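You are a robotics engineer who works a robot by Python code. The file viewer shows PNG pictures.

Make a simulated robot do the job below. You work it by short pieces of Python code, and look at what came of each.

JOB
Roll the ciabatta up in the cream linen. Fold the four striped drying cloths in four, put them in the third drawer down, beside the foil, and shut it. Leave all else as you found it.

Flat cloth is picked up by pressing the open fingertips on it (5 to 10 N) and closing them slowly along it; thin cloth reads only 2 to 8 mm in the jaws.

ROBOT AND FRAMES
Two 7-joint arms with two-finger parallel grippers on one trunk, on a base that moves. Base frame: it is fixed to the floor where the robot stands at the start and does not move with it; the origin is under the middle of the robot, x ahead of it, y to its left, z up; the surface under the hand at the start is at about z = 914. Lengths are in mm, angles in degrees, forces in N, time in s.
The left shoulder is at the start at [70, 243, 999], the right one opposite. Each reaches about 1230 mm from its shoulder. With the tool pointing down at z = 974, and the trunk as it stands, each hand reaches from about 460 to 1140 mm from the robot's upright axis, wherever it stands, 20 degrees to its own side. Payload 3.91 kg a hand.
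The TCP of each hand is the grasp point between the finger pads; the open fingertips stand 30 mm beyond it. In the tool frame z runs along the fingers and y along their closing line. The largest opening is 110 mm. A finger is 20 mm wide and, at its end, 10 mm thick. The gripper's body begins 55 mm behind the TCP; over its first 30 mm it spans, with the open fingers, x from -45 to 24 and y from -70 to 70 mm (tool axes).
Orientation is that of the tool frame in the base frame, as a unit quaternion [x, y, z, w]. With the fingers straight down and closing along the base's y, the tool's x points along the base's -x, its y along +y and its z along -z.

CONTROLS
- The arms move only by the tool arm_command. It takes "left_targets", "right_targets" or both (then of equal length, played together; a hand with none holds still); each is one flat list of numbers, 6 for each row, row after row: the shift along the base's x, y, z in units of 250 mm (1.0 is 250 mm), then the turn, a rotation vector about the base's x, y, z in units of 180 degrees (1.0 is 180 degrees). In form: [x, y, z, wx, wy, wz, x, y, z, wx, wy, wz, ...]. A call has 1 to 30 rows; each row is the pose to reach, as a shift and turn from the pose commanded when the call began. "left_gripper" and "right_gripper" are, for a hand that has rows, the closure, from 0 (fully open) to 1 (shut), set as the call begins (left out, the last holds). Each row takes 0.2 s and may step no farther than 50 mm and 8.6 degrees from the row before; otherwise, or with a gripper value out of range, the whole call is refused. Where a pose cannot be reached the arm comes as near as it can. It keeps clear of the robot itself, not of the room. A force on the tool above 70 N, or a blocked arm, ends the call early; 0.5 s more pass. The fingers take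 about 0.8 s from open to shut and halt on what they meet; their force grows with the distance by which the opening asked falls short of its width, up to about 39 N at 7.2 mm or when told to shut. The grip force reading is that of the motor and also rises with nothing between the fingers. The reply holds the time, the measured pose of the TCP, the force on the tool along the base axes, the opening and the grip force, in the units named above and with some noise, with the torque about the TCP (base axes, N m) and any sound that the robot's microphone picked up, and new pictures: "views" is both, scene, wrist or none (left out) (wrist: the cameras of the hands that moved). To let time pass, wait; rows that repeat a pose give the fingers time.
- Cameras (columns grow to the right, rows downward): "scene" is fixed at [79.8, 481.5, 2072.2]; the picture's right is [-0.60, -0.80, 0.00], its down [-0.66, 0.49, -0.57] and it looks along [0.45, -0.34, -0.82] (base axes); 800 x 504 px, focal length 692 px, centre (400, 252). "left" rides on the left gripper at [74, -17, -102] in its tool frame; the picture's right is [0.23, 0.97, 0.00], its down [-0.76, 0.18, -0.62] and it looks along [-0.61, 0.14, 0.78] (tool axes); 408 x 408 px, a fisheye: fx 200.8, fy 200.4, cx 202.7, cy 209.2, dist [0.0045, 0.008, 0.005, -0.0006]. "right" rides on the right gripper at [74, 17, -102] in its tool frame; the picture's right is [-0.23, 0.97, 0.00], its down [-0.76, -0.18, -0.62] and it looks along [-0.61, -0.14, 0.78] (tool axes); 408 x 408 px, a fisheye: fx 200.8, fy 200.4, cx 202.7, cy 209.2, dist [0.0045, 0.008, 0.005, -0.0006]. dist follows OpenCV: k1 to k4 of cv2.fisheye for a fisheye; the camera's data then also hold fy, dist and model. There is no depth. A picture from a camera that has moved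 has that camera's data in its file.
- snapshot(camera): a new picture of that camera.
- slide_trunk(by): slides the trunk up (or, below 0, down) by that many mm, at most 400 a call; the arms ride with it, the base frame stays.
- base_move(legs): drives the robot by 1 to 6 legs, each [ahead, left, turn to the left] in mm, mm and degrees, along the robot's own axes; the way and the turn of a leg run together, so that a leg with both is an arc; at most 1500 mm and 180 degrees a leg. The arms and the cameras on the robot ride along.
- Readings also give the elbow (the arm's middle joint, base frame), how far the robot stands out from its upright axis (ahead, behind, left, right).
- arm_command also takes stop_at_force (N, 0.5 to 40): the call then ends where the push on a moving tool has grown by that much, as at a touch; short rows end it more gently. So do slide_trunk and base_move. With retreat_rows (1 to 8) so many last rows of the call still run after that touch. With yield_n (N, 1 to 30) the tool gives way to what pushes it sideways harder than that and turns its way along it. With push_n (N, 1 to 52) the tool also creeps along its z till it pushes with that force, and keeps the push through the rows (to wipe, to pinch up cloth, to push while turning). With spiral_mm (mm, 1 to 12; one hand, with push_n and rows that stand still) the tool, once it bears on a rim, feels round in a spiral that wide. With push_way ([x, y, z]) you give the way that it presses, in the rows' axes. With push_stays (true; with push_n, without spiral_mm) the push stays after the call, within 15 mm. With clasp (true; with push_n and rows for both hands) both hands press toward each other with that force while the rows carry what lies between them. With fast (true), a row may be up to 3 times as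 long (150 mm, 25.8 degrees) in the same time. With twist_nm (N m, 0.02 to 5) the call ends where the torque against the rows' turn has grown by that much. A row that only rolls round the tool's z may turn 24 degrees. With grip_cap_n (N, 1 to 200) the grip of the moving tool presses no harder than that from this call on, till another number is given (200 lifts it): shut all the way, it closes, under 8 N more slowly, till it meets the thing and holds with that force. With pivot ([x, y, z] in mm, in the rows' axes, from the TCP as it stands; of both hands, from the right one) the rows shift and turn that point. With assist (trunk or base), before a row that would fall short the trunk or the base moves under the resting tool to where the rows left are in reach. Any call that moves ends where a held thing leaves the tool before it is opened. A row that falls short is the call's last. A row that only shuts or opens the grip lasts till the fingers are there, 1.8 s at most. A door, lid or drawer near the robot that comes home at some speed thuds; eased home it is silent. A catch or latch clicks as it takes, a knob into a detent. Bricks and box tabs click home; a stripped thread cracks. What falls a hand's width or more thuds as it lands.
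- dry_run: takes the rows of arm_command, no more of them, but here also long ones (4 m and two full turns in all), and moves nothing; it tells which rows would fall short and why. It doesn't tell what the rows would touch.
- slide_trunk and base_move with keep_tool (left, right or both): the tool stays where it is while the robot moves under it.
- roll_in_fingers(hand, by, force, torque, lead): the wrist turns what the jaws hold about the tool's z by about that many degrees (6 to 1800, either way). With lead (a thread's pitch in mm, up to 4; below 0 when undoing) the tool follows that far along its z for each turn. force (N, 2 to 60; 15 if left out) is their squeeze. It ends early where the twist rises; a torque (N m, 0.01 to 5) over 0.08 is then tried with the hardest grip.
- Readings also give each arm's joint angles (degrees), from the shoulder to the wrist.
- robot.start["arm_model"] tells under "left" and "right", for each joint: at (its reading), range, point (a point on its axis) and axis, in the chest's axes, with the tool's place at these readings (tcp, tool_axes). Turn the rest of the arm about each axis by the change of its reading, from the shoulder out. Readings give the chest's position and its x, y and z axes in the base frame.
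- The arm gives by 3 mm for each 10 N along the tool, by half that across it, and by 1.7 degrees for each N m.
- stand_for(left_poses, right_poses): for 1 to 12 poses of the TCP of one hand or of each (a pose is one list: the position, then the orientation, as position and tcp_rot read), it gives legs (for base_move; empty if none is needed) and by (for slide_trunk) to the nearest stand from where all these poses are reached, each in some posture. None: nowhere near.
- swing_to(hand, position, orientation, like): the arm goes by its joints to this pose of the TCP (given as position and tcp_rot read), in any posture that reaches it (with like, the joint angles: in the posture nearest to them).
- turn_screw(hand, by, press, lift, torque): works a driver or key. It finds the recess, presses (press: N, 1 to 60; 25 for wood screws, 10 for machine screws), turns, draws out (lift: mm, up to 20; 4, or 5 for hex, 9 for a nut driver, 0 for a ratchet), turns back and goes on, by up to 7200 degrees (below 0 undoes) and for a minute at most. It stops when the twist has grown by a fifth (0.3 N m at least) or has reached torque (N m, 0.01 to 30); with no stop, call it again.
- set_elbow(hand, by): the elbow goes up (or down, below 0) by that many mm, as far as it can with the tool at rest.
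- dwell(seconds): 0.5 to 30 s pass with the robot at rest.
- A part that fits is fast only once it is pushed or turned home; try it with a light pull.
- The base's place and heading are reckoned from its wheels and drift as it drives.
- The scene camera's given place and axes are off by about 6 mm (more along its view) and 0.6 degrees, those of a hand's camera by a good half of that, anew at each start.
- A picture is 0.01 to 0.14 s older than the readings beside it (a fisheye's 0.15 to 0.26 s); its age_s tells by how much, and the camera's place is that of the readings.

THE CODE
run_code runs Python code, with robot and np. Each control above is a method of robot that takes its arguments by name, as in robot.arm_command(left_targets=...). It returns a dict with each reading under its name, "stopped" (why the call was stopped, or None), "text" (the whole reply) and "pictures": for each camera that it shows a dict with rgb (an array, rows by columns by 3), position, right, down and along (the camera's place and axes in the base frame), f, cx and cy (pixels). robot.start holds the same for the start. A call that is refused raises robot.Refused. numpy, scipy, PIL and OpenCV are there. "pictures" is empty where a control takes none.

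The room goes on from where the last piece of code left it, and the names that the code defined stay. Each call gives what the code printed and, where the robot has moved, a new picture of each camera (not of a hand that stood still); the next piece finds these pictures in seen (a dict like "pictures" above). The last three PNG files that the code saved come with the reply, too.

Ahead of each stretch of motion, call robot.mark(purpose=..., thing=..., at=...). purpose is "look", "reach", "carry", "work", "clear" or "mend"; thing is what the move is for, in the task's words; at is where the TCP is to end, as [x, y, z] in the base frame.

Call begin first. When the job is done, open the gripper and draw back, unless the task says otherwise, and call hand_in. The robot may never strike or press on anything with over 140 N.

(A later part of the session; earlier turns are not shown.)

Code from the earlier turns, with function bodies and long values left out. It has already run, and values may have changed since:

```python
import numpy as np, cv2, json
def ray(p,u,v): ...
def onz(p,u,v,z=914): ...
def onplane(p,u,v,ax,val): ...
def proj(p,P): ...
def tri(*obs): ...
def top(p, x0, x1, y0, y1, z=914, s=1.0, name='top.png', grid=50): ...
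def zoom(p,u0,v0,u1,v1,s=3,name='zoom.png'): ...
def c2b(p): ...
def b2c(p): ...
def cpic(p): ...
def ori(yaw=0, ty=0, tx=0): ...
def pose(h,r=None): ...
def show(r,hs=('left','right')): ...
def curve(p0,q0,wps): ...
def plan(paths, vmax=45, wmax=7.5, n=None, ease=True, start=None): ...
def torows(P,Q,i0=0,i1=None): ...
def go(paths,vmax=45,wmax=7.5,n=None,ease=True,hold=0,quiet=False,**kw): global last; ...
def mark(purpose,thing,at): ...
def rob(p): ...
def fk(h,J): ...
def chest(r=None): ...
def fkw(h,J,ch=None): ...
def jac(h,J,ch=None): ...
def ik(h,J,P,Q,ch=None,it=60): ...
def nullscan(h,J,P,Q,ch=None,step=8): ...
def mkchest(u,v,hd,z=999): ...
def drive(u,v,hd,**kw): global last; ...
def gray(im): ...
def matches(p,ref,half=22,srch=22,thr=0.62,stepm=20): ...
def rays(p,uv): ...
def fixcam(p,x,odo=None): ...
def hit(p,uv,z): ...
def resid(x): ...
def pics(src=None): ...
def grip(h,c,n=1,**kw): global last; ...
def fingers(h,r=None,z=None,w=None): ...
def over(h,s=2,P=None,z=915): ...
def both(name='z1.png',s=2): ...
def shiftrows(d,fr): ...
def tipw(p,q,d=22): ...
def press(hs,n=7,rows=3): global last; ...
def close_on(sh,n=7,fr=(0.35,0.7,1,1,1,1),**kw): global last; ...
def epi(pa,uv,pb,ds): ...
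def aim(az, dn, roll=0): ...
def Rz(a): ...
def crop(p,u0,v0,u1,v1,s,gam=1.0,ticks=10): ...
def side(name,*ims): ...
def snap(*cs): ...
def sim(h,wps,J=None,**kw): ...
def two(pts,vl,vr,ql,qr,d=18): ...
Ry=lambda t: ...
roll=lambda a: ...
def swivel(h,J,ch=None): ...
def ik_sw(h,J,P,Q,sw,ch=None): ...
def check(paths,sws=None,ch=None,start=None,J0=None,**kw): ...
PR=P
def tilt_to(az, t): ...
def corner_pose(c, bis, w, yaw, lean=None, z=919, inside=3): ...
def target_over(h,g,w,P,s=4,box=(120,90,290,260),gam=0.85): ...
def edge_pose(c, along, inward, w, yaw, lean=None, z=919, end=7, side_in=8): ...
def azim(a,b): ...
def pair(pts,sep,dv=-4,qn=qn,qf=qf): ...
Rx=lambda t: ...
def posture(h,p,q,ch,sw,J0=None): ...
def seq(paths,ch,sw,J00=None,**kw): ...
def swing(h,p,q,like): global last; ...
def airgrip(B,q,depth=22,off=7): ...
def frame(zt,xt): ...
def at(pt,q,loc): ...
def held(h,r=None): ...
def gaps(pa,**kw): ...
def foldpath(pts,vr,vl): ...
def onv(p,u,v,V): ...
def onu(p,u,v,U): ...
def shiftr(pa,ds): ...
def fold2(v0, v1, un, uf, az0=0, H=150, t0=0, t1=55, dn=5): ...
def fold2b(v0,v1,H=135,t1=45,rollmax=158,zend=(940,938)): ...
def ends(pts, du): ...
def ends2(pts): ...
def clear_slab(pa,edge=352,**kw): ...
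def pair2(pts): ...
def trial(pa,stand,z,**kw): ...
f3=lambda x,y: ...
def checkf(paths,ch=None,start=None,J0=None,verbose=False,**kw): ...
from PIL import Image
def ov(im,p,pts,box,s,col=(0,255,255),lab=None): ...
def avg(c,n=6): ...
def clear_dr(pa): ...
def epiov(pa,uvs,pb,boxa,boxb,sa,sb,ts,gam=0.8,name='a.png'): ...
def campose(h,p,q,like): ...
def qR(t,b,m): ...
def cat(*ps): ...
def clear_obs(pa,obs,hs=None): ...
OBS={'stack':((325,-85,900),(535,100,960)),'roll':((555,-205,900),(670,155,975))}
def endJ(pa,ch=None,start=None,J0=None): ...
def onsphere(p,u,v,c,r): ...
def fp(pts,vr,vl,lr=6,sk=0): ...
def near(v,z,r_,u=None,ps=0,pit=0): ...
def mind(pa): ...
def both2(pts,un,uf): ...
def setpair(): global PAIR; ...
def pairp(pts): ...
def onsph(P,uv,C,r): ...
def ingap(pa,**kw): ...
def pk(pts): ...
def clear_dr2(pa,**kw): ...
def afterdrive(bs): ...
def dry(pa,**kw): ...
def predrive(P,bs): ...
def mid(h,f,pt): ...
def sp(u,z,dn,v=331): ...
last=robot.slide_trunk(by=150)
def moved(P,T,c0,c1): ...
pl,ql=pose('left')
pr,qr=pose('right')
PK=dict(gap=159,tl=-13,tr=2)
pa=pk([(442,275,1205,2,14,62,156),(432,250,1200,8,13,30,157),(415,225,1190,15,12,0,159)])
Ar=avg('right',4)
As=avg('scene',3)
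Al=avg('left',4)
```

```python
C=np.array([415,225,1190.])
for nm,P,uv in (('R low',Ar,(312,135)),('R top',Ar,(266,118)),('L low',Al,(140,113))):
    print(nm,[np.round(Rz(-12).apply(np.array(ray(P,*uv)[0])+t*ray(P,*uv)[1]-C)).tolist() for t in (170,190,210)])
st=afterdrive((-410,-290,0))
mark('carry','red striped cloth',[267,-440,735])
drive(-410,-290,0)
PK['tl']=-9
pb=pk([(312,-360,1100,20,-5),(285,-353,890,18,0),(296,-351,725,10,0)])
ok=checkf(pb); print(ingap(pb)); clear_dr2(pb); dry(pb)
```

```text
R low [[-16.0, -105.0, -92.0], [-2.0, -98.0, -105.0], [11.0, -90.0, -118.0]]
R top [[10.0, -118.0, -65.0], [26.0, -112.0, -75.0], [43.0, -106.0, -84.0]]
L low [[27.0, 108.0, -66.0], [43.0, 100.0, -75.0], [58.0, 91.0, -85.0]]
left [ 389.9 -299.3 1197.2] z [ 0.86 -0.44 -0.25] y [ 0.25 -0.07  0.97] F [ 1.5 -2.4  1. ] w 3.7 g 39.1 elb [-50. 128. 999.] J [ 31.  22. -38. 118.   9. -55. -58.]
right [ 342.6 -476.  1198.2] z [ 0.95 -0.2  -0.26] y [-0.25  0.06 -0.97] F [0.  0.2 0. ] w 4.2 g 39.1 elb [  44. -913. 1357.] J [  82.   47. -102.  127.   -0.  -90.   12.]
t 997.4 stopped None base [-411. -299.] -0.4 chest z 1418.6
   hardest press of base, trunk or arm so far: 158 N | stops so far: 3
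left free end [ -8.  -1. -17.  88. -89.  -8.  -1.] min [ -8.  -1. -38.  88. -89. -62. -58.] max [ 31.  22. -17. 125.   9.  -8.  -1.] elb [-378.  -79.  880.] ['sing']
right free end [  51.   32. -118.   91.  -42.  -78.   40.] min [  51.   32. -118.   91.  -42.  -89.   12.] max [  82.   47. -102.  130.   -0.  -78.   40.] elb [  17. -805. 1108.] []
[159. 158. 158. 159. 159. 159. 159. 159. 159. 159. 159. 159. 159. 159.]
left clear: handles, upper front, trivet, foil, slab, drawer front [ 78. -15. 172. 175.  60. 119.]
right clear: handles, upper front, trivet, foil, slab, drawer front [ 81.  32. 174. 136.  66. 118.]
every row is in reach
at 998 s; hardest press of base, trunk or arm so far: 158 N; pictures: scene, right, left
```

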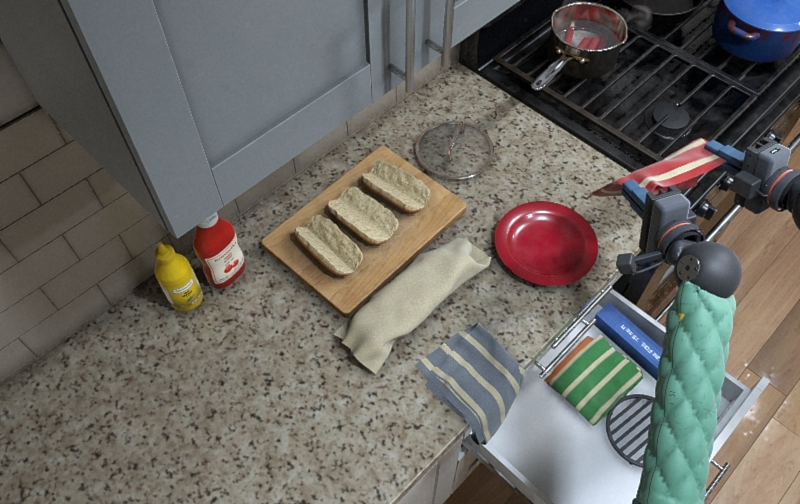

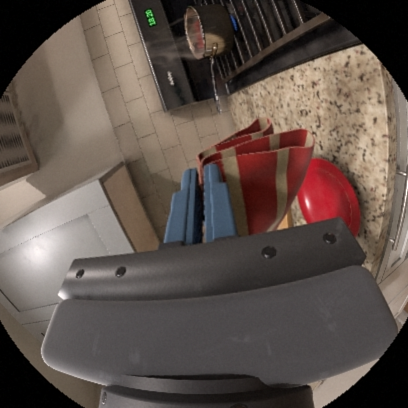

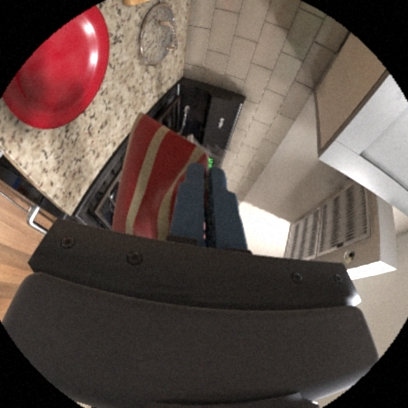

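```python
go(pb,vmax=36,wmax=5,hold=3)
Ar=avg('right',4); As=avg('scene',3); Al=avg('left',4)
side('a.png',crop(Ar,160,0,408,280,3,0.7,20),crop(Al,0,0,250,280,3,0.7,20))
```

```text
left [ 271.1 -256.   729.2] z [ 0.97 -0.16 -0.17] y [0.17 0.   0.98] F [ 1.  -2.5  1. ] w 3.7 g 39.2 elb [-376.  -56.  879.] J [ -8.   1. -19.  89. -87. -10.  -1.]
right [ 268.1 -439.4  730.1] z [ 0.98  0.04 -0.18] y [-0.18 -0.   -0.98] F [ 0.2 -0.1  0.3] w 4.2 g 39.4 elb [  15. -804. 1112.] J [  52.   32. -118.   91.  -42.  -78.   40.]
t 1002.2 stopped None base [-411. -298.] -0.4 chest z 1418.8
   left joints allow a turn about the tool's z of: [180.0, -170.0] | right joints allow a turn about the tool's z of: [150.0, -230.0] | hardest press of base, trunk or arm so far: 158 N | stops so far: 3
at 1005 s; hardest press of base, trunk or arm so far: 158 N; pictures: scene, right, left, a.png
```

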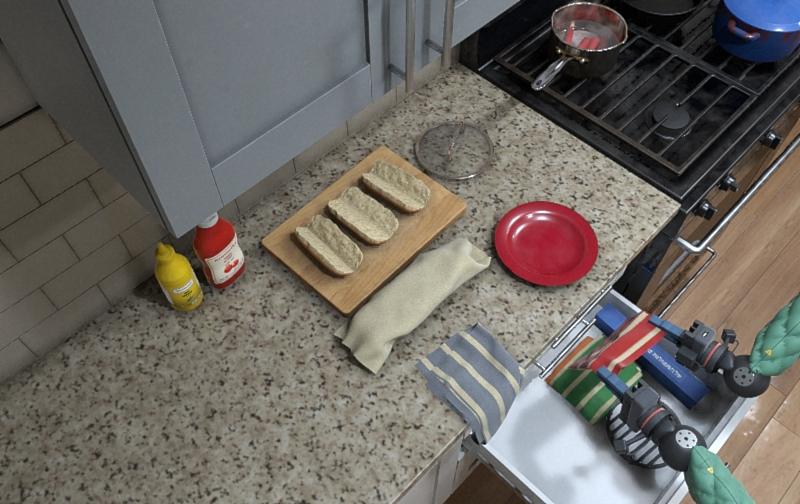

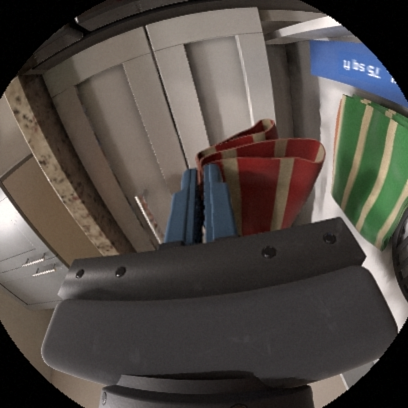

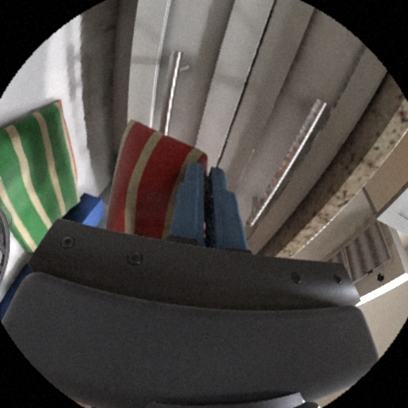

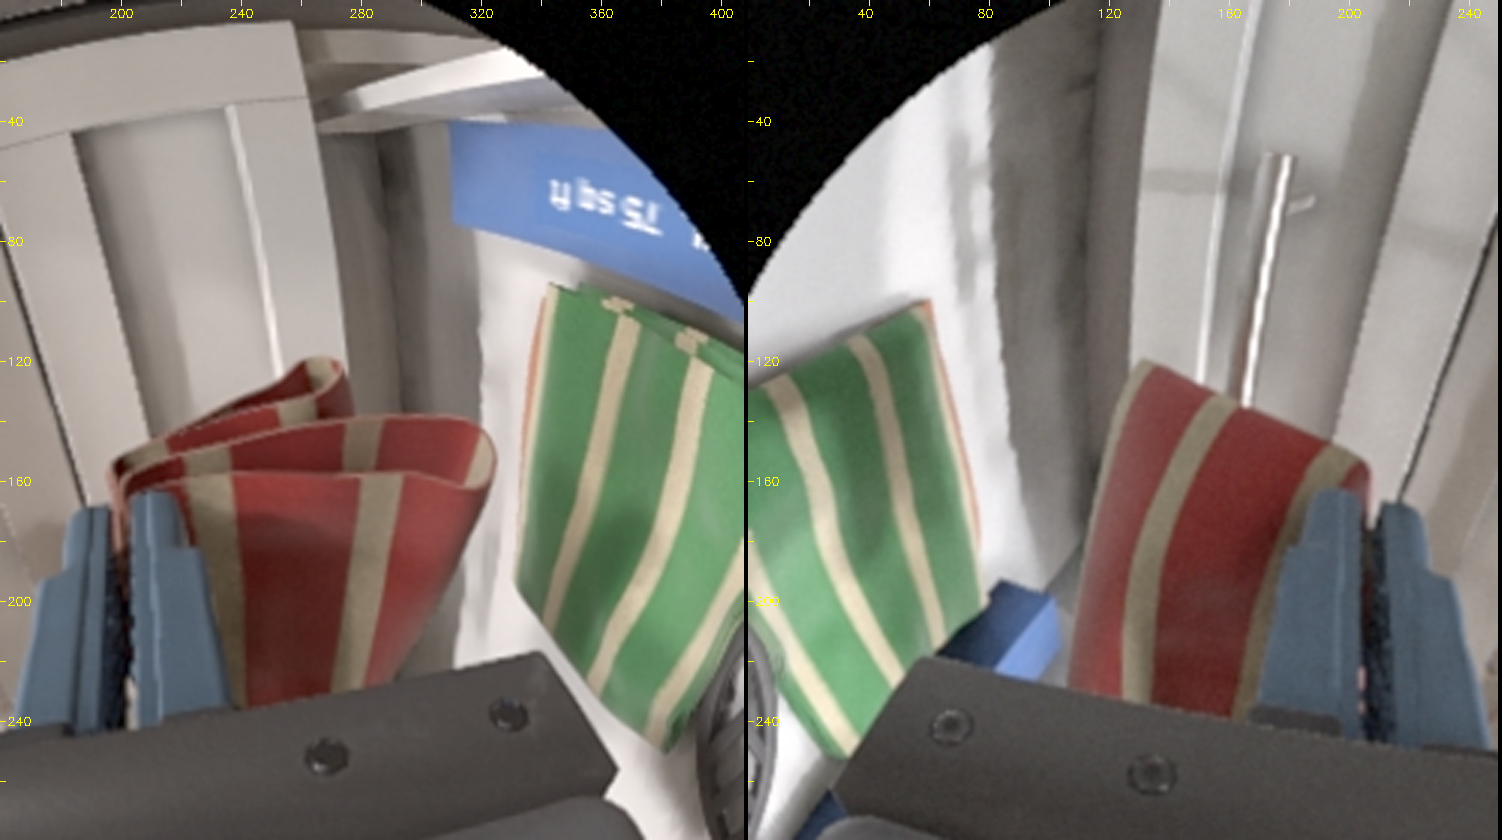

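```python
print('far right',tri((Ar,343,94),(Al,79,201)),'far left',tri((Ar,332,195),(Al,58,102)))
print('near left',onz(Ar,382,251,505),'near right',onz(Al,30,252,510))
print('handle1',tri((Al,250,226),(Ar,137,195)),'handle2',[np.round(onu(Al,177,52,U)) for U in(380,390,400)])
print('foil',onz(Ar,311,73,485),onz(Ar,400,106,485))
for nm,P,uv in (('R low',Ar,(323,150)),('R top',Ar,(268,120)),('L low',Al,(132,120))):
    print(nm,[np.round(ray(P,*uv)[0]+t*ray(P,*uv)[1]).tolist() for t in (170,190,210)])
```

```text
far right (array([ 379.8, -462.6,  502.6]), [1.0, 1.0]) far left (array([ 392.2, -270.7,  488.9]), [1.6, 1.6])
near left [ 240.6 -284.   505. ] near right [ 238.7 -430.5  510. ]
handle1 (array([ 389. , -388.5,  810.2]), [1.9, 1.9]) handle2 [array([ 380., -188.,  667.]), array([ 390., -189.,  663.]), array([ 400., -190.,  660.])]
foil [ 472.  -482.9  485. ] [ 297.2 -467.3  485. ]
R low [[280.0, -444.0, 627.0], [293.0, -436.0, 615.0], [306.0, -427.0, 603.0]]
R top [[311.0, -465.0, 659.0], [328.0, -459.0, 651.0], [346.0, -453.0, 643.0]]
L low [[323.0, -242.0, 657.0], [339.0, -250.0, 649.0], [355.0, -259.0, 640.0]]
at 1005 s; hardest press of base, trunk or arm so far: 158 N; pictures: none, as the robot has not moved
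```

```python
pb=pk([(325,-354,662,6,1),(356,-356,636,2,3),(389,-357,629,0,5)])
pc=pk([(388,-357,607,1,5),(356,-357,597,8,4),(313,-357,574,22,2),(281,-357,546,33,0)])
checkf(cat(pb,pc)); clear_dr2(cat(pb,pc)); dry(cat(pb,pc))
mark('carry','red striped cloth',pc['right'][-1][0])
go(pb,vmax=16,wmax=4,hold=4)
Ar=avg('right',4); As=avg('scene',3); Al=avg('left',4)
side('a.png',crop(Ar,160,40,408,280,3,0.7,20),crop(Al,0,40,250,280,3,0.7,20))
```

```text
left free end [  1.   5. -30.  70. -46. -19. -25.] min [  -7.   -3.  -41.   53. -117.  -40.  -25.] max [ 13.   8. -17.  88. -46. -10.  49.] elb [-296.  -24.  881.] ['sing']
right free end [  46.   26. -118.   74.  -28.  -56.   42.] min [  45.   19. -120.   56.  -55.  -77.   40.] max [  51.   32. -118.   90.  -28.  -56.   61.] elb [   3. -749. 1059.] []
left clear: handles, upper front, trivet, foil, slab, drawer front [ 18.  23.  32. 161. 121.  50.]
right clear: handles, upper front, trivet, foil, slab, drawer front [ 16.  10.  37.  -2. 127.  48.]
every row is in reach
left [ 354.3 -268.9  628.7] z [ 1.   -0.06 -0.  ] y [ 0. -0.  1.] F [ 0.8 -2.4  1.1] w 3.7 g 38.3 elb [-200.  -27.  897.] J [  12.    5.  -40.   56. -116.  -40.   46.]
right [ 367.3 -449.7  628.9] z [0.99 0.12 0.01] y [ 0.01 -0.   -1.  ] F [-0.3  0.2  0.3] w 4.2 g 38.6 elb [  20. -699. 1052.] J [  47.   20. -120.   58.  -55.  -72.   60.]
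t 1009.1 stopped None base [-411. -298.] -0.4 chest z 1419.2
   left joints allow a turn about the tool's z of: [180.0, -120.0] | right joints allow a turn about the tool's z of: [110.0, -240.0] | hardest press of base, trunk or arm so far: 158 N | stops so far: 3
at 1011 s; hardest press of base, trunk or arm so far: 158 N; pictures: scene, right, left, a.png
```

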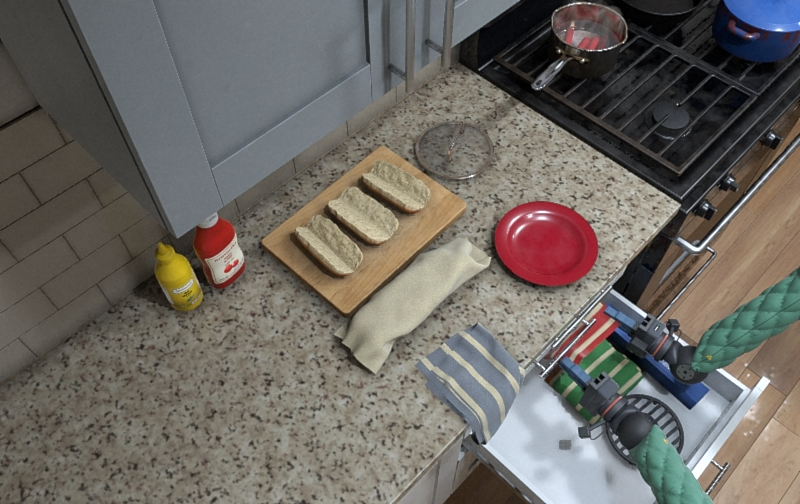

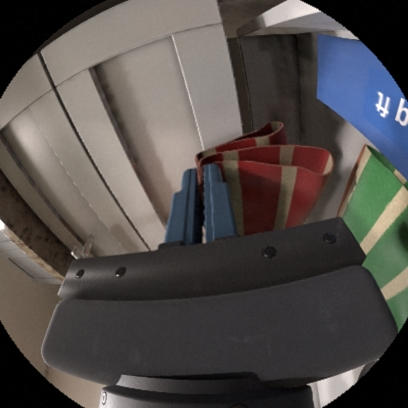

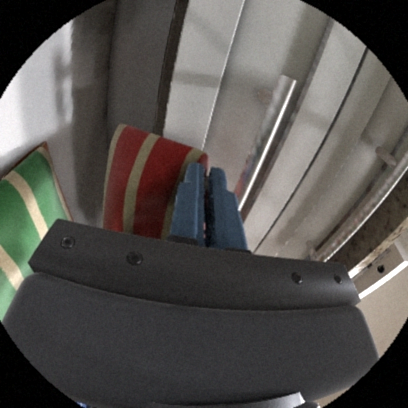

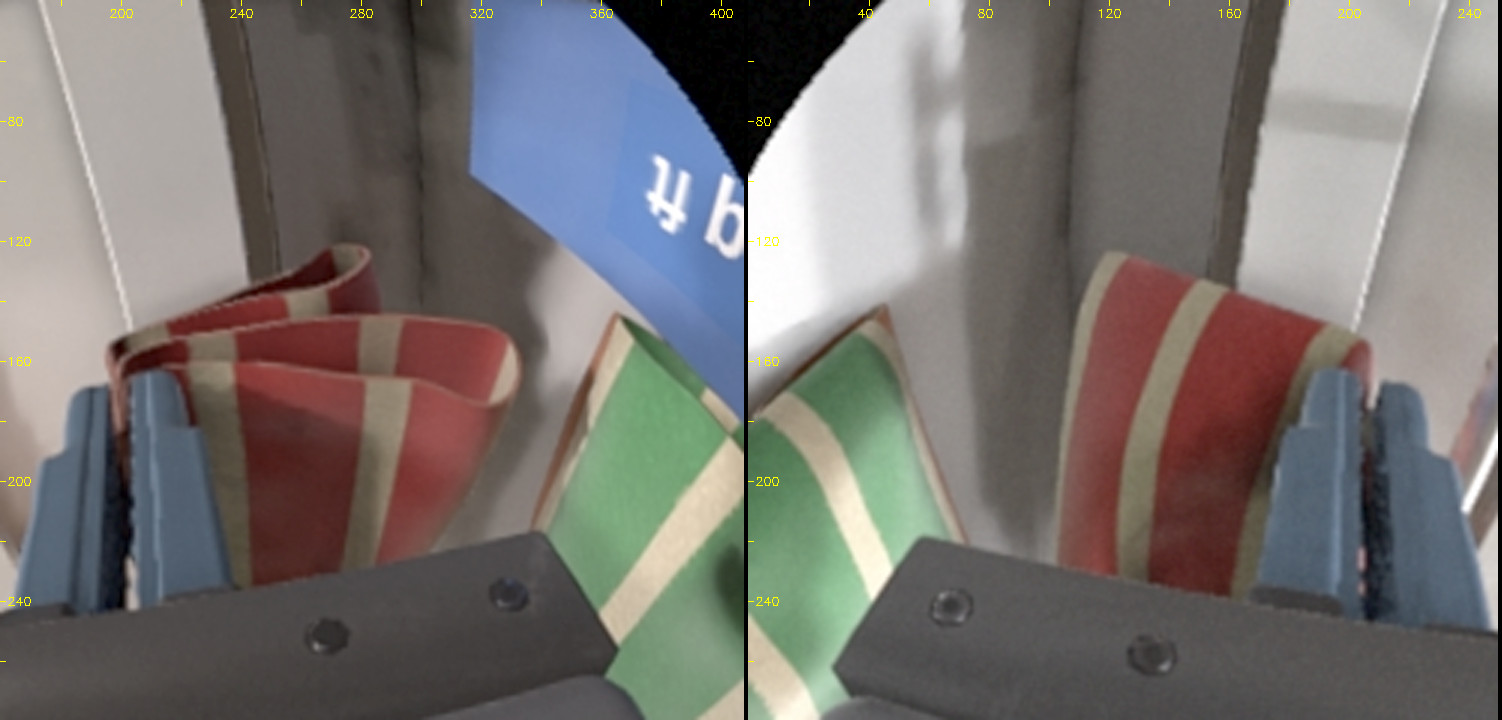

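```python
import inspect
mark('carry','striped drying cloth (red)',(281,-357,546))
go(pc,vmax=13,wmax=3.5,hold=2)
print(gaps.__doc__)
```

```text
left [ 259.3 -265.   561.2] z [ 0.83 -0.15 -0.54] y [ 0.54 -0.    0.84] F [ 1.1 -1.4  0.8] w 3.6 g 38.8 elb [-304.  -23.  880.] J [  0.   5. -29.  71. -46. -19. -25.]
right [ 256.  -447.2  562.2] z [ 0.84  0.04 -0.55] y [-0.55 -0.   -0.84] F [-0.1  0.5 -0.1] w 4.2 g 39.1 elb [   6. -751. 1064.] J [  47.   26. -119.   75.  -28.  -57.   42.]
t 1014.3 stopped None base [-411. -298.] -0.4 chest z 1419.0
   left joints allow a turn about the tool's z of: [230.0, -80.0] | right joints allow a turn about the tool's z of: [260.0, -230.0] | hardest press of base, trunk or arm so far: 158 N | stops so far: 3
None
at 1014 s; hardest press of base, trunk or arm so far: 158 N; pictures: scene, right, left
```

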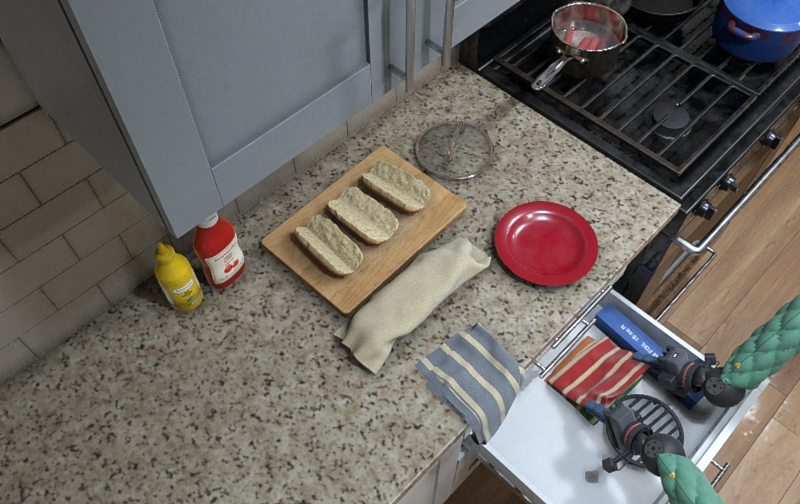

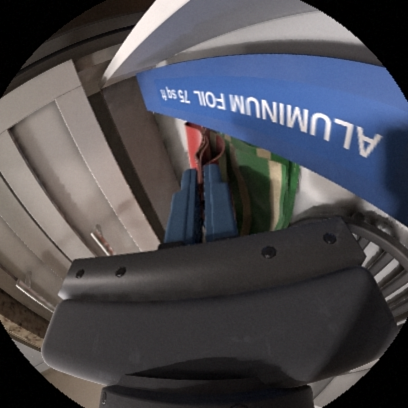

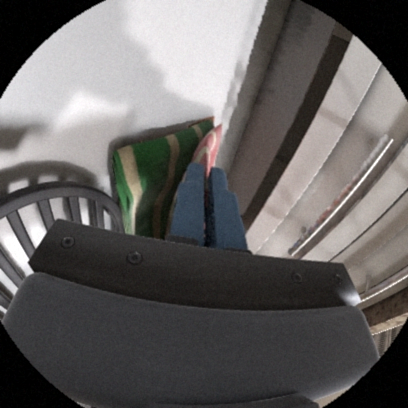

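```python
S=snap('scene')
print(S['scene'].keys())
```

```text
dict_keys(['position', 'right', 'down', 'along', 'f', 'cx', 'cy', 'age_s', 'rgb'])
at 1014 s; hardest press of base, trunk or arm so far: 158 N; pictures: none, as the robot has not moved
```

```python
a=avg('scene',6)
Image.fromarray(crop(a,520,300,700,460,5)).save('c1.png')
_=top(a,100,480,-560,-180,z=525,s=2.2,name='c2.png')
```

```text
at 1014 s; hardest press of base, trunk or arm so far: 158 N; pictures: c1.png, c2.png
```

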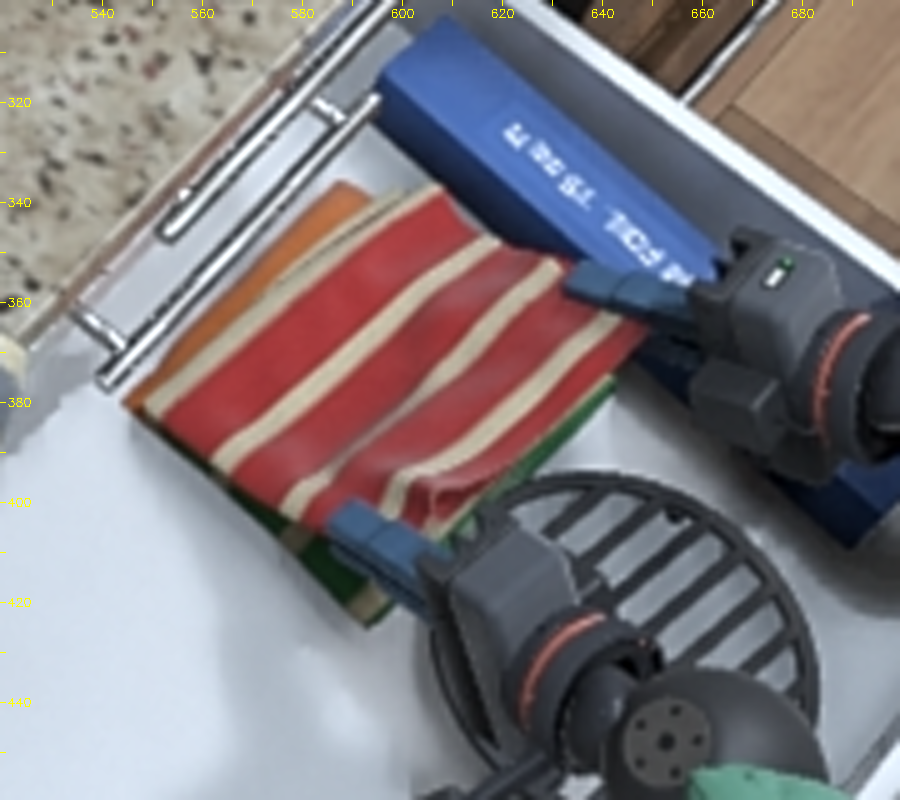

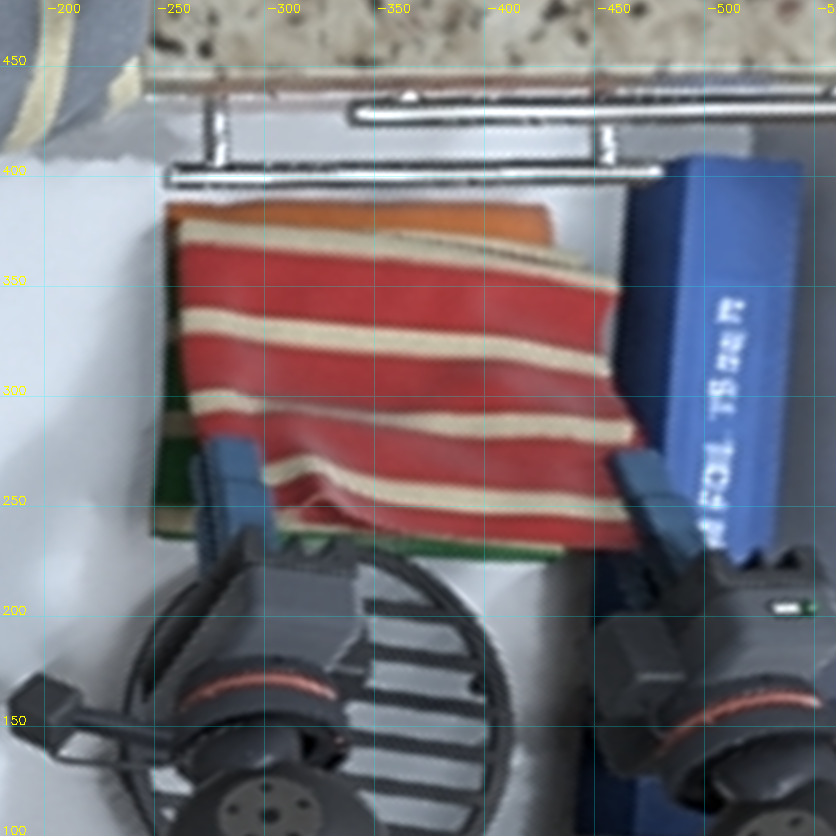

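```python
pl,ql=pose('left');pr,qr=pose('right')
steps=[(-26,1,10),(-58,4,26),(-72,10,110)]
pa={'left':[(pl+np.array(s),ql) for s in steps],'right':[(pr+np.array(s),qr) for s in steps]}
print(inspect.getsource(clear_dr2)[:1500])
print(clear_dr2(pa)); print(dry(pa))
```

```text
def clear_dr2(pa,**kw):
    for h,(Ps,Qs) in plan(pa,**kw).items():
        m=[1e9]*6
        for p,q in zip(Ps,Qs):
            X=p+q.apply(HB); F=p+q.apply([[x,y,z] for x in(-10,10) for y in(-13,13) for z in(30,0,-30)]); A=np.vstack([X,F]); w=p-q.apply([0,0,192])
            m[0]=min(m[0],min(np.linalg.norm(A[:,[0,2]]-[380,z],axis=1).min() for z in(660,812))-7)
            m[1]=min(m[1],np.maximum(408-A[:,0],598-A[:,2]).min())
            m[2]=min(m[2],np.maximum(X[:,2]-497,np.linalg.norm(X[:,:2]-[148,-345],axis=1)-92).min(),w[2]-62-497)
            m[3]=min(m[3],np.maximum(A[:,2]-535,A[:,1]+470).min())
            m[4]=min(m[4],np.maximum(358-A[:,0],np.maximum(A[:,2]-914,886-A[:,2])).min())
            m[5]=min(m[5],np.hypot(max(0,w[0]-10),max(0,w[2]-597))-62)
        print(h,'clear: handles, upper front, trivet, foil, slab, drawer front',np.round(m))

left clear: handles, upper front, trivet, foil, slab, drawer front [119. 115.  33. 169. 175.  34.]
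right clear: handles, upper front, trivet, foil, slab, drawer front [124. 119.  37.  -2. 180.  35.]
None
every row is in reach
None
at 1014 s; hardest press of base, trunk or arm so far: 158 N; pictures: scene
```

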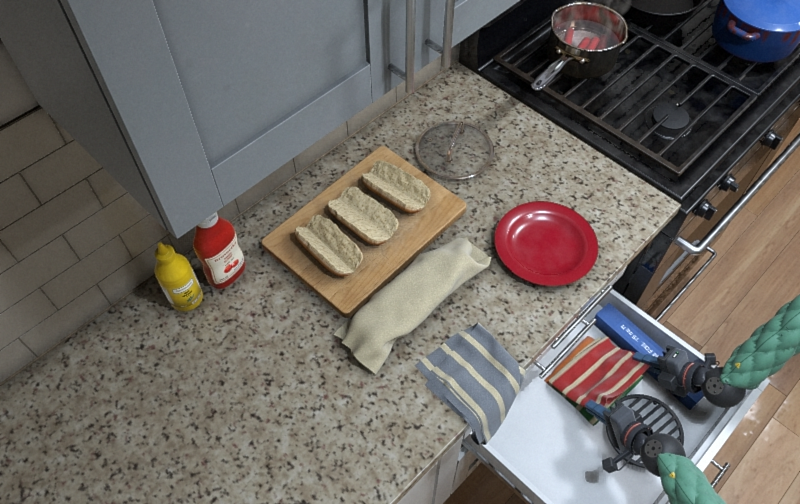

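```python
mark('clear','striped drying cloth (red)',pl+np.array(steps[-1]))
grip(['left','right'],1-17/110,n=2)
go(pa,vmax=22,hold=0)
a=avg('scene',4)
Image.fromarray(crop(a,520,300,700,460,5)).save('c1.png')
```

```text
left [ 259.3 -264.6  560.7] z [ 0.83 -0.15 -0.54] y [ 0.54 -0.    0.84] F [ 1.2 -1.1  0.9] w 16.7 g 0.1 elb [-304.  -23.  880.] J [  0.   5. -29.  71. -46. -19. -25.]
right [ 256.2 -446.8  561.7] z [ 0.84  0.04 -0.55] y [-0.55 -0.   -0.84] F [0.2 0.4 0.1] w 17.2 g 0.1 elb [   6. -751. 1064.] J [  47.   26. -119.   75.  -28.  -57.   42.]
t 1015.4 stopped None base [-411. -298.] -0.4 chest z 1419.0
   left joints allow a turn about the tool's z of: [230.0, -80.0] | right joints allow a turn about the tool's z of: [260.0, -230.0] | hardest press of base, trunk or arm so far: 158 N | stops so far: 3
left [ 187.1 -256.   671.4] z [ 0.83 -0.15 -0.54] y [ 0.54 -0.    0.84] F [ 1.  -1.2  0.8] w 16.7 g 0.0 elb [-371.   58.  890.] J [ -7.  14. -35.  95. -34. -33. -33.]
right [ 183.7 -437.8  672.8] z [ 0.84  0.04 -0.55] y [-0.55 -0.   -0.84] F [-0.4 -0.   0. ] w 17.2 g 0.2 elb [   2. -820. 1111.] J [  51.   34. -120.   98.  -25.  -69.   34.]
t 1017.8 stopped None base [-411. -298.] -0.4 chest z 1418.6
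   left joints allow a turn about the tool's z of: [230.0, -70.0] | right joints allow a turn about the tool's z of: [250.0, -220.0] | hardest press of base, trunk or arm so far: 158 N | stops so far: 3
at 1018 s; hardest press of base, trunk or arm so far: 158 N; pictures: scene, right, left, c1.png
```

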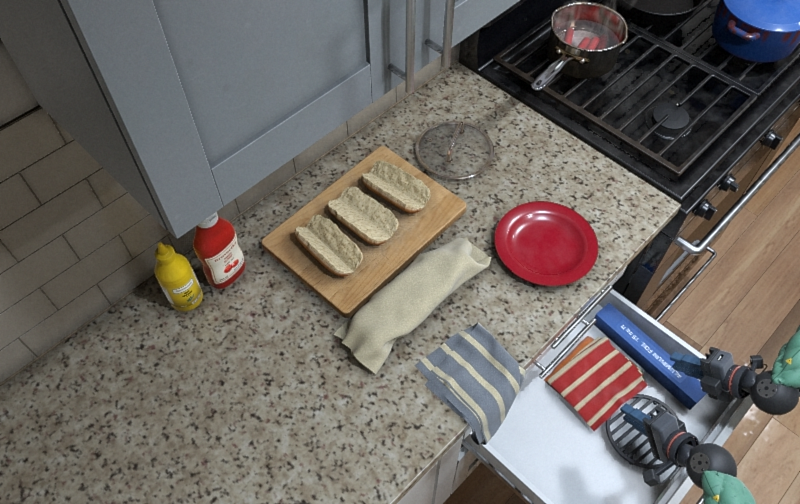

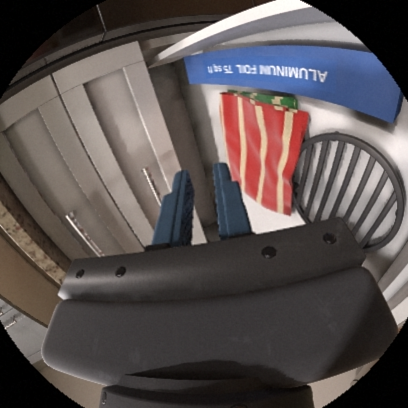

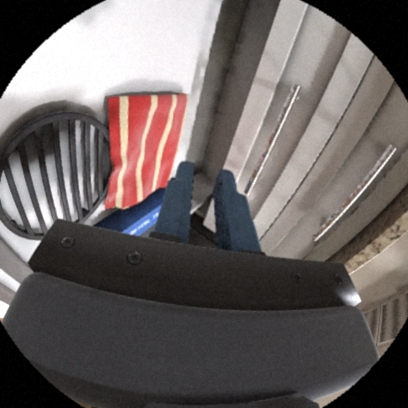

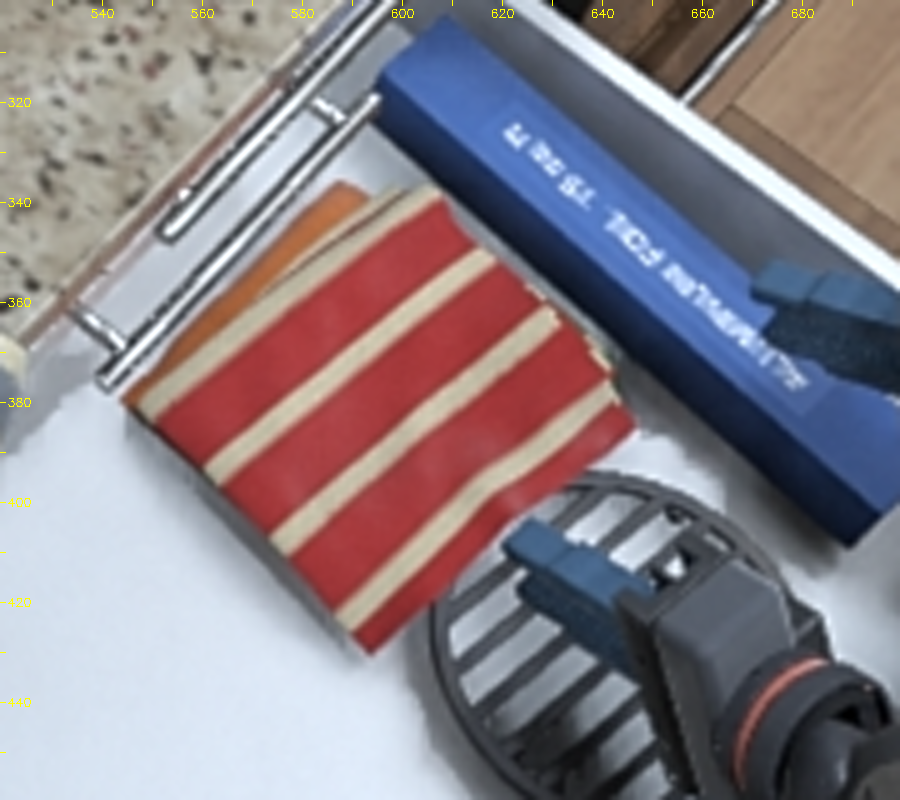

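```python
a=avg('scene',10)
Image.fromarray(crop(a,400,310,545,460,6)).save('c1.png')
_=top(a,280,620,-160,180,z=918,s=2.6,name='c2.png')
SB=a
print(OBS)
```

```text
{'stack': ((325, -85, 900), (535, 100, 960)), 'roll': ((555, -205, 900), (670, 155, 975))}
at 1018 s; hardest press of base, trunk or arm so far: 158 N; pictures: c1.png, c2.png
```

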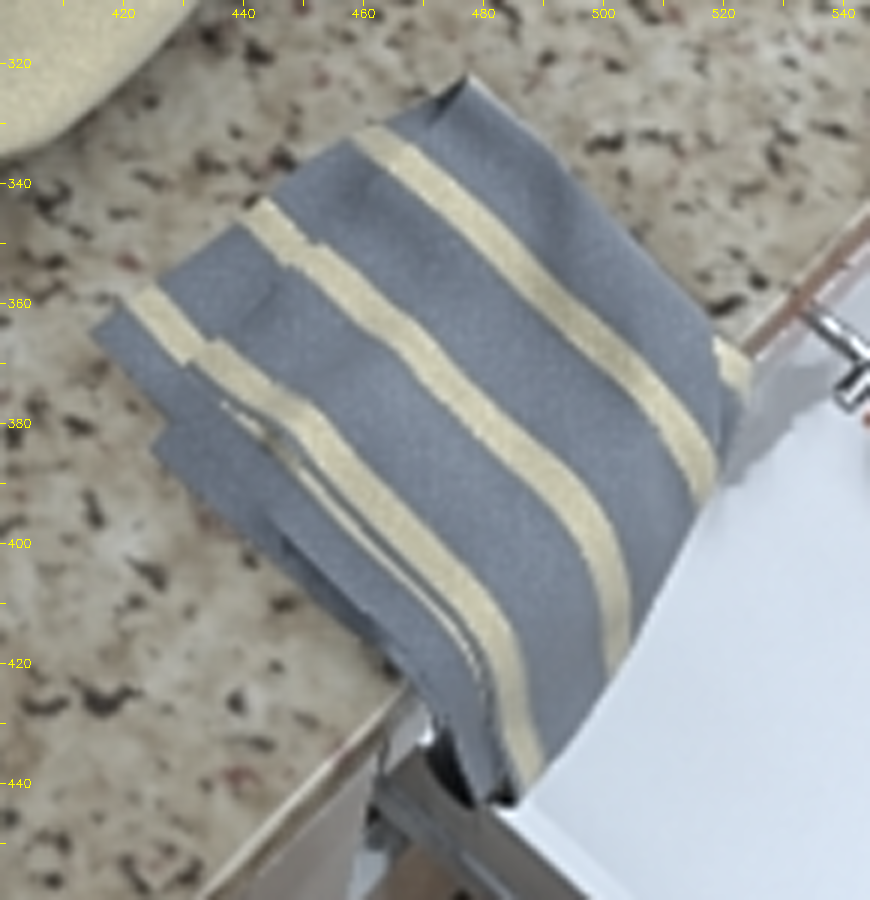

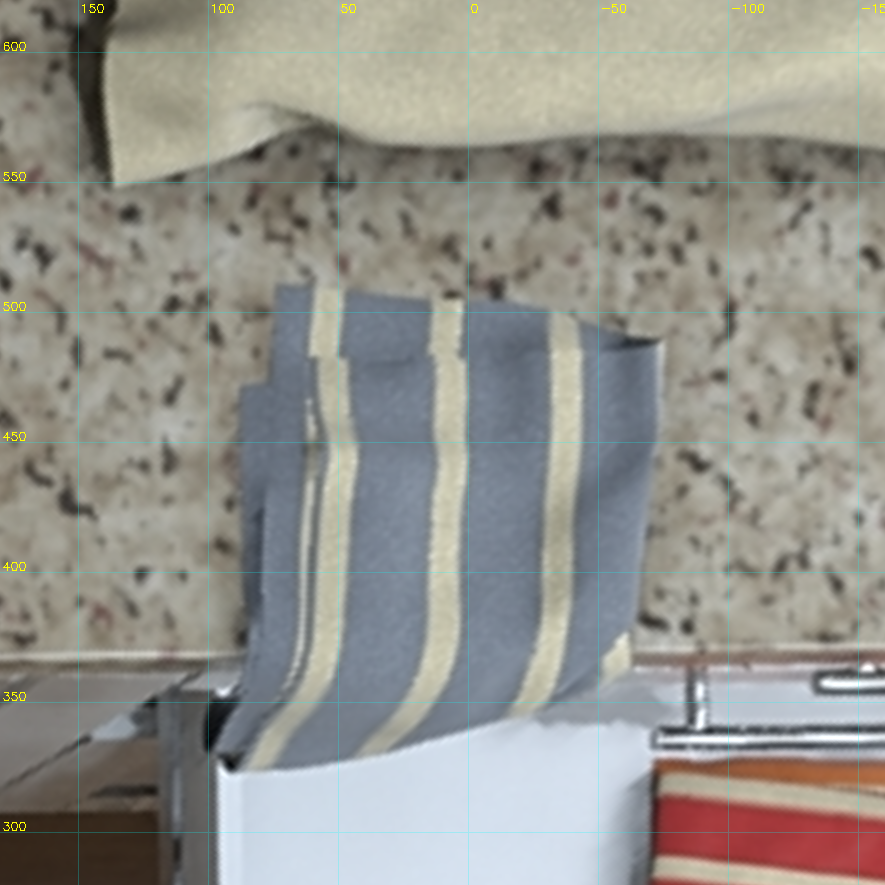

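```python
cands=[]
def scan(nm,o,d=0):
    if isinstance(o,dict):
        if 'rgb' in o and getattr(o['rgb'],'shape',(0,))[0]==504: cands.append((nm,o))
        elif d<2:
            for k,v in o.items(): scan(nm+'['+repr(k)+']',v,d+1)
for k,v in list(globals().items()):
    if not k.startswith('__'): scan(k,v)
for nm,o in cands: print(nm,np.round(o['position']))
```

```text
seen['scene'] [  80.  482. 2072.]
S0['scene'] [  80.  482. 2072.]
sc [  80.  482. 2072.]
a [ 148.  472. 2075.]
S1['scene'] [ 148.  465. 2072.]
S2['scene'] [ 148.  465. 2072.]
ps [ 148.  472. 2075.]
S3['scene'] [ 148.  465. 2072.]
S0c['scene'] [ 148.  465. 2072.]
REF [ 148.  465. 2072.]
S['scene'] [ 148.  472. 2075.]
P3['scene'] [ 148.  472. 2075.]
PA['scene'] [ 148.  472. 2075.]
PC['scene'] [ 148.  472. 2075.]
PD['scene'] [ 148.  472. 2075.]
PR['scene'] [ 148.  472. 2075.]
PO['scene'] [ 148.  472. 2075.]
P2['scene'] [ 148.  472. 2075.]
PE['scene'] [ 148.  472. 2075.]
PG['scene'] [ 148.  472. 2075.]
PH['scene'] [ 148.  472. 2075.]
PD1['scene'] [ 148.  472. 2075.]
S_ [ 148.  472. 2075.]
As [ 148.  472. 2075.]
SB [ 148.  472. 2075.]
at 1018 s; hardest press of base, trunk or arm so far: 158 N; pictures: none, as the robot has not moved
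```

```python
tiles=[]
for nm,o in cands:
    im=crop(o,390,290,550,460,1.5,ticks=0).copy(); cv2.putText(im,nm,(3,14),0,0.5,(255,255,0),1); tiles.append(im)
while len(tiles)%5: tiles.append(np.zeros_like(tiles[0]))
M=np.vstack([np.hstack(tiles[i:i+5]) for i in range(0,len(tiles),5)])
Image.fromarray(M).save('c1.png'); print(M.shape)
```

```text
(1275, 1200, 3)
at 1018 s; hardest press of base, trunk or arm so far: 158 N; pictures: c1.png
```

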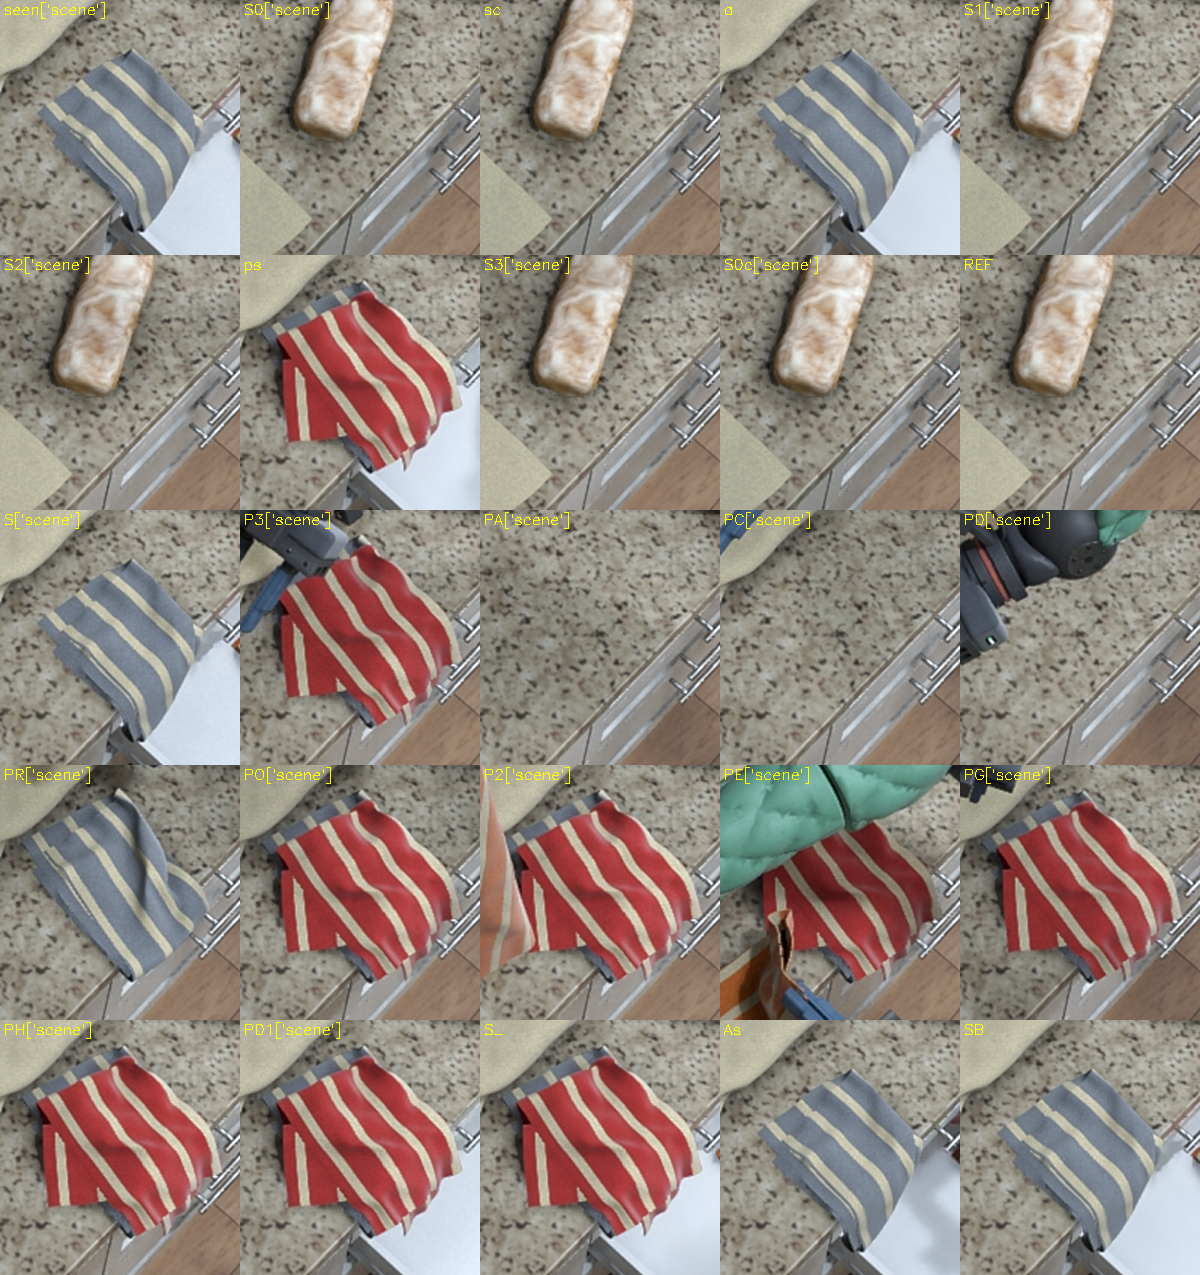

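```python
A1=top(As,280,560,-120,140,z=918,s=2.0,name=None); A2=top(SB,280,560,-120,140,z=918,s=2.0,name=None)
Image.fromarray(np.hstack([A1,A2])).save('c1.png')
A3=top(PR['scene'],280,580,-140,140,z=918,s=2.6,name='c2.png')
print(np.round(pose('left')[0]),np.round(pose('right')[0]))
```

```text
[ 187. -256.  671.] [ 184. -438.  673.]
at 1018 s; hardest press of base, trunk or arm so far: 158 N; pictures: c1.png, c2.png
```

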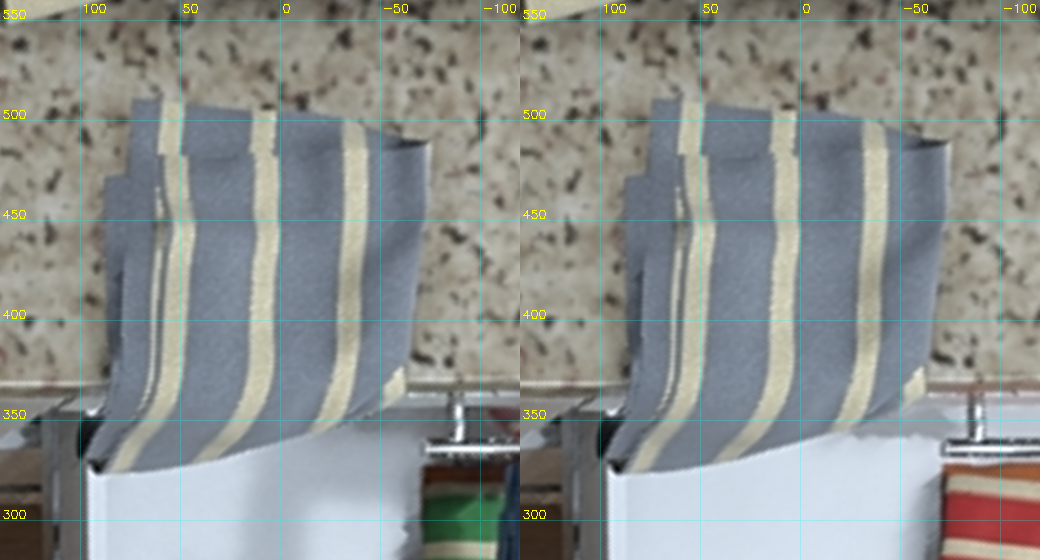

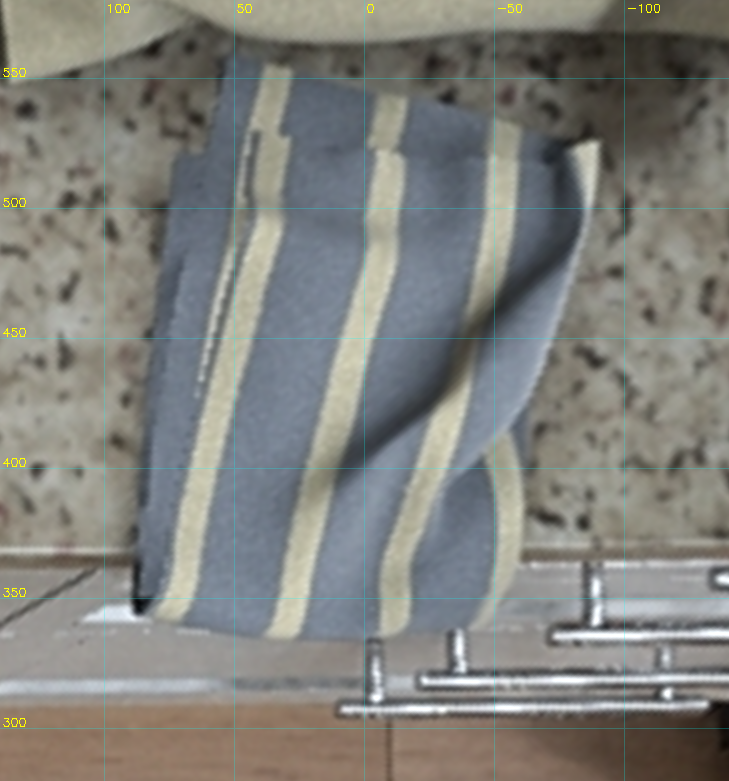

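```python
import time as _t
pa={'left':[tipw((205,-170,800),aim(-8,24,-90),30),tipw((235,20,890),aim(-12,12,-90),30),tipw((262,128,895),aim(-20,5,-90),30)],
    'right':[tipw((200,-400,800),aim(2,26,90),30),tipw((215,-280,900),aim(4,18,90),30),tipw((245,-150,930),aim(8,12,90),30)]}
dry(pa); clear_slab(pa,358); print(mind(pa))
```

```text
every row is in reach
left body clearance to the slab 161
right body clearance to the slab 178
hand to hand 103
103.0409343975905
at 1018 s; hardest press of base, trunk or arm so far: 158 N; pictures: scene
```

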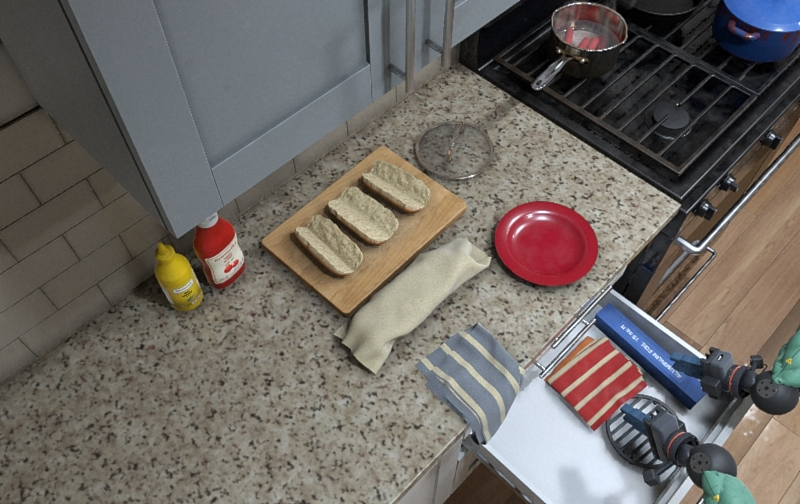

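```python
pa={'left':[tipw((205,-170,800),aim(-12,24,-90),30),tipw((235,30,885),aim(-28,12,-90),30),tipw((292,140,895),aim(-45,5,-90),30)],
    'right':[tipw((200,-400,800),aim(2,26,90),30),tipw((215,-280,900),aim(8,18,90),30),tipw((262,-140,925),aim(18,12,90),30)]}
dry(pa); clear_slab(pa,358); mind(pa); checkf(pa)
```

```text
every row is in reach
left body clearance to the slab 70
right body clearance to the slab 154
hand to hand 103
left free end [ -4.  54. -19.  92. -19.  33. -26.] min [-14.  14. -35.  92. -34. -36. -37.] max [ -4.  54. -17. 116. -19.  33. -26.] elb [-324.  376. 1092.] ['sing']
right free end [  62.   17. -114.  106.  -27.  -79.   18.] min [  51.   17. -120.   97.  -27.  -87.   18.] max [  62.   37. -114.  117.  -24.  -68.   34.] elb [ 116. -665. 1162.] []
at 1018 s; hardest press of base, trunk or arm so far: 158 N; pictures: scene
```

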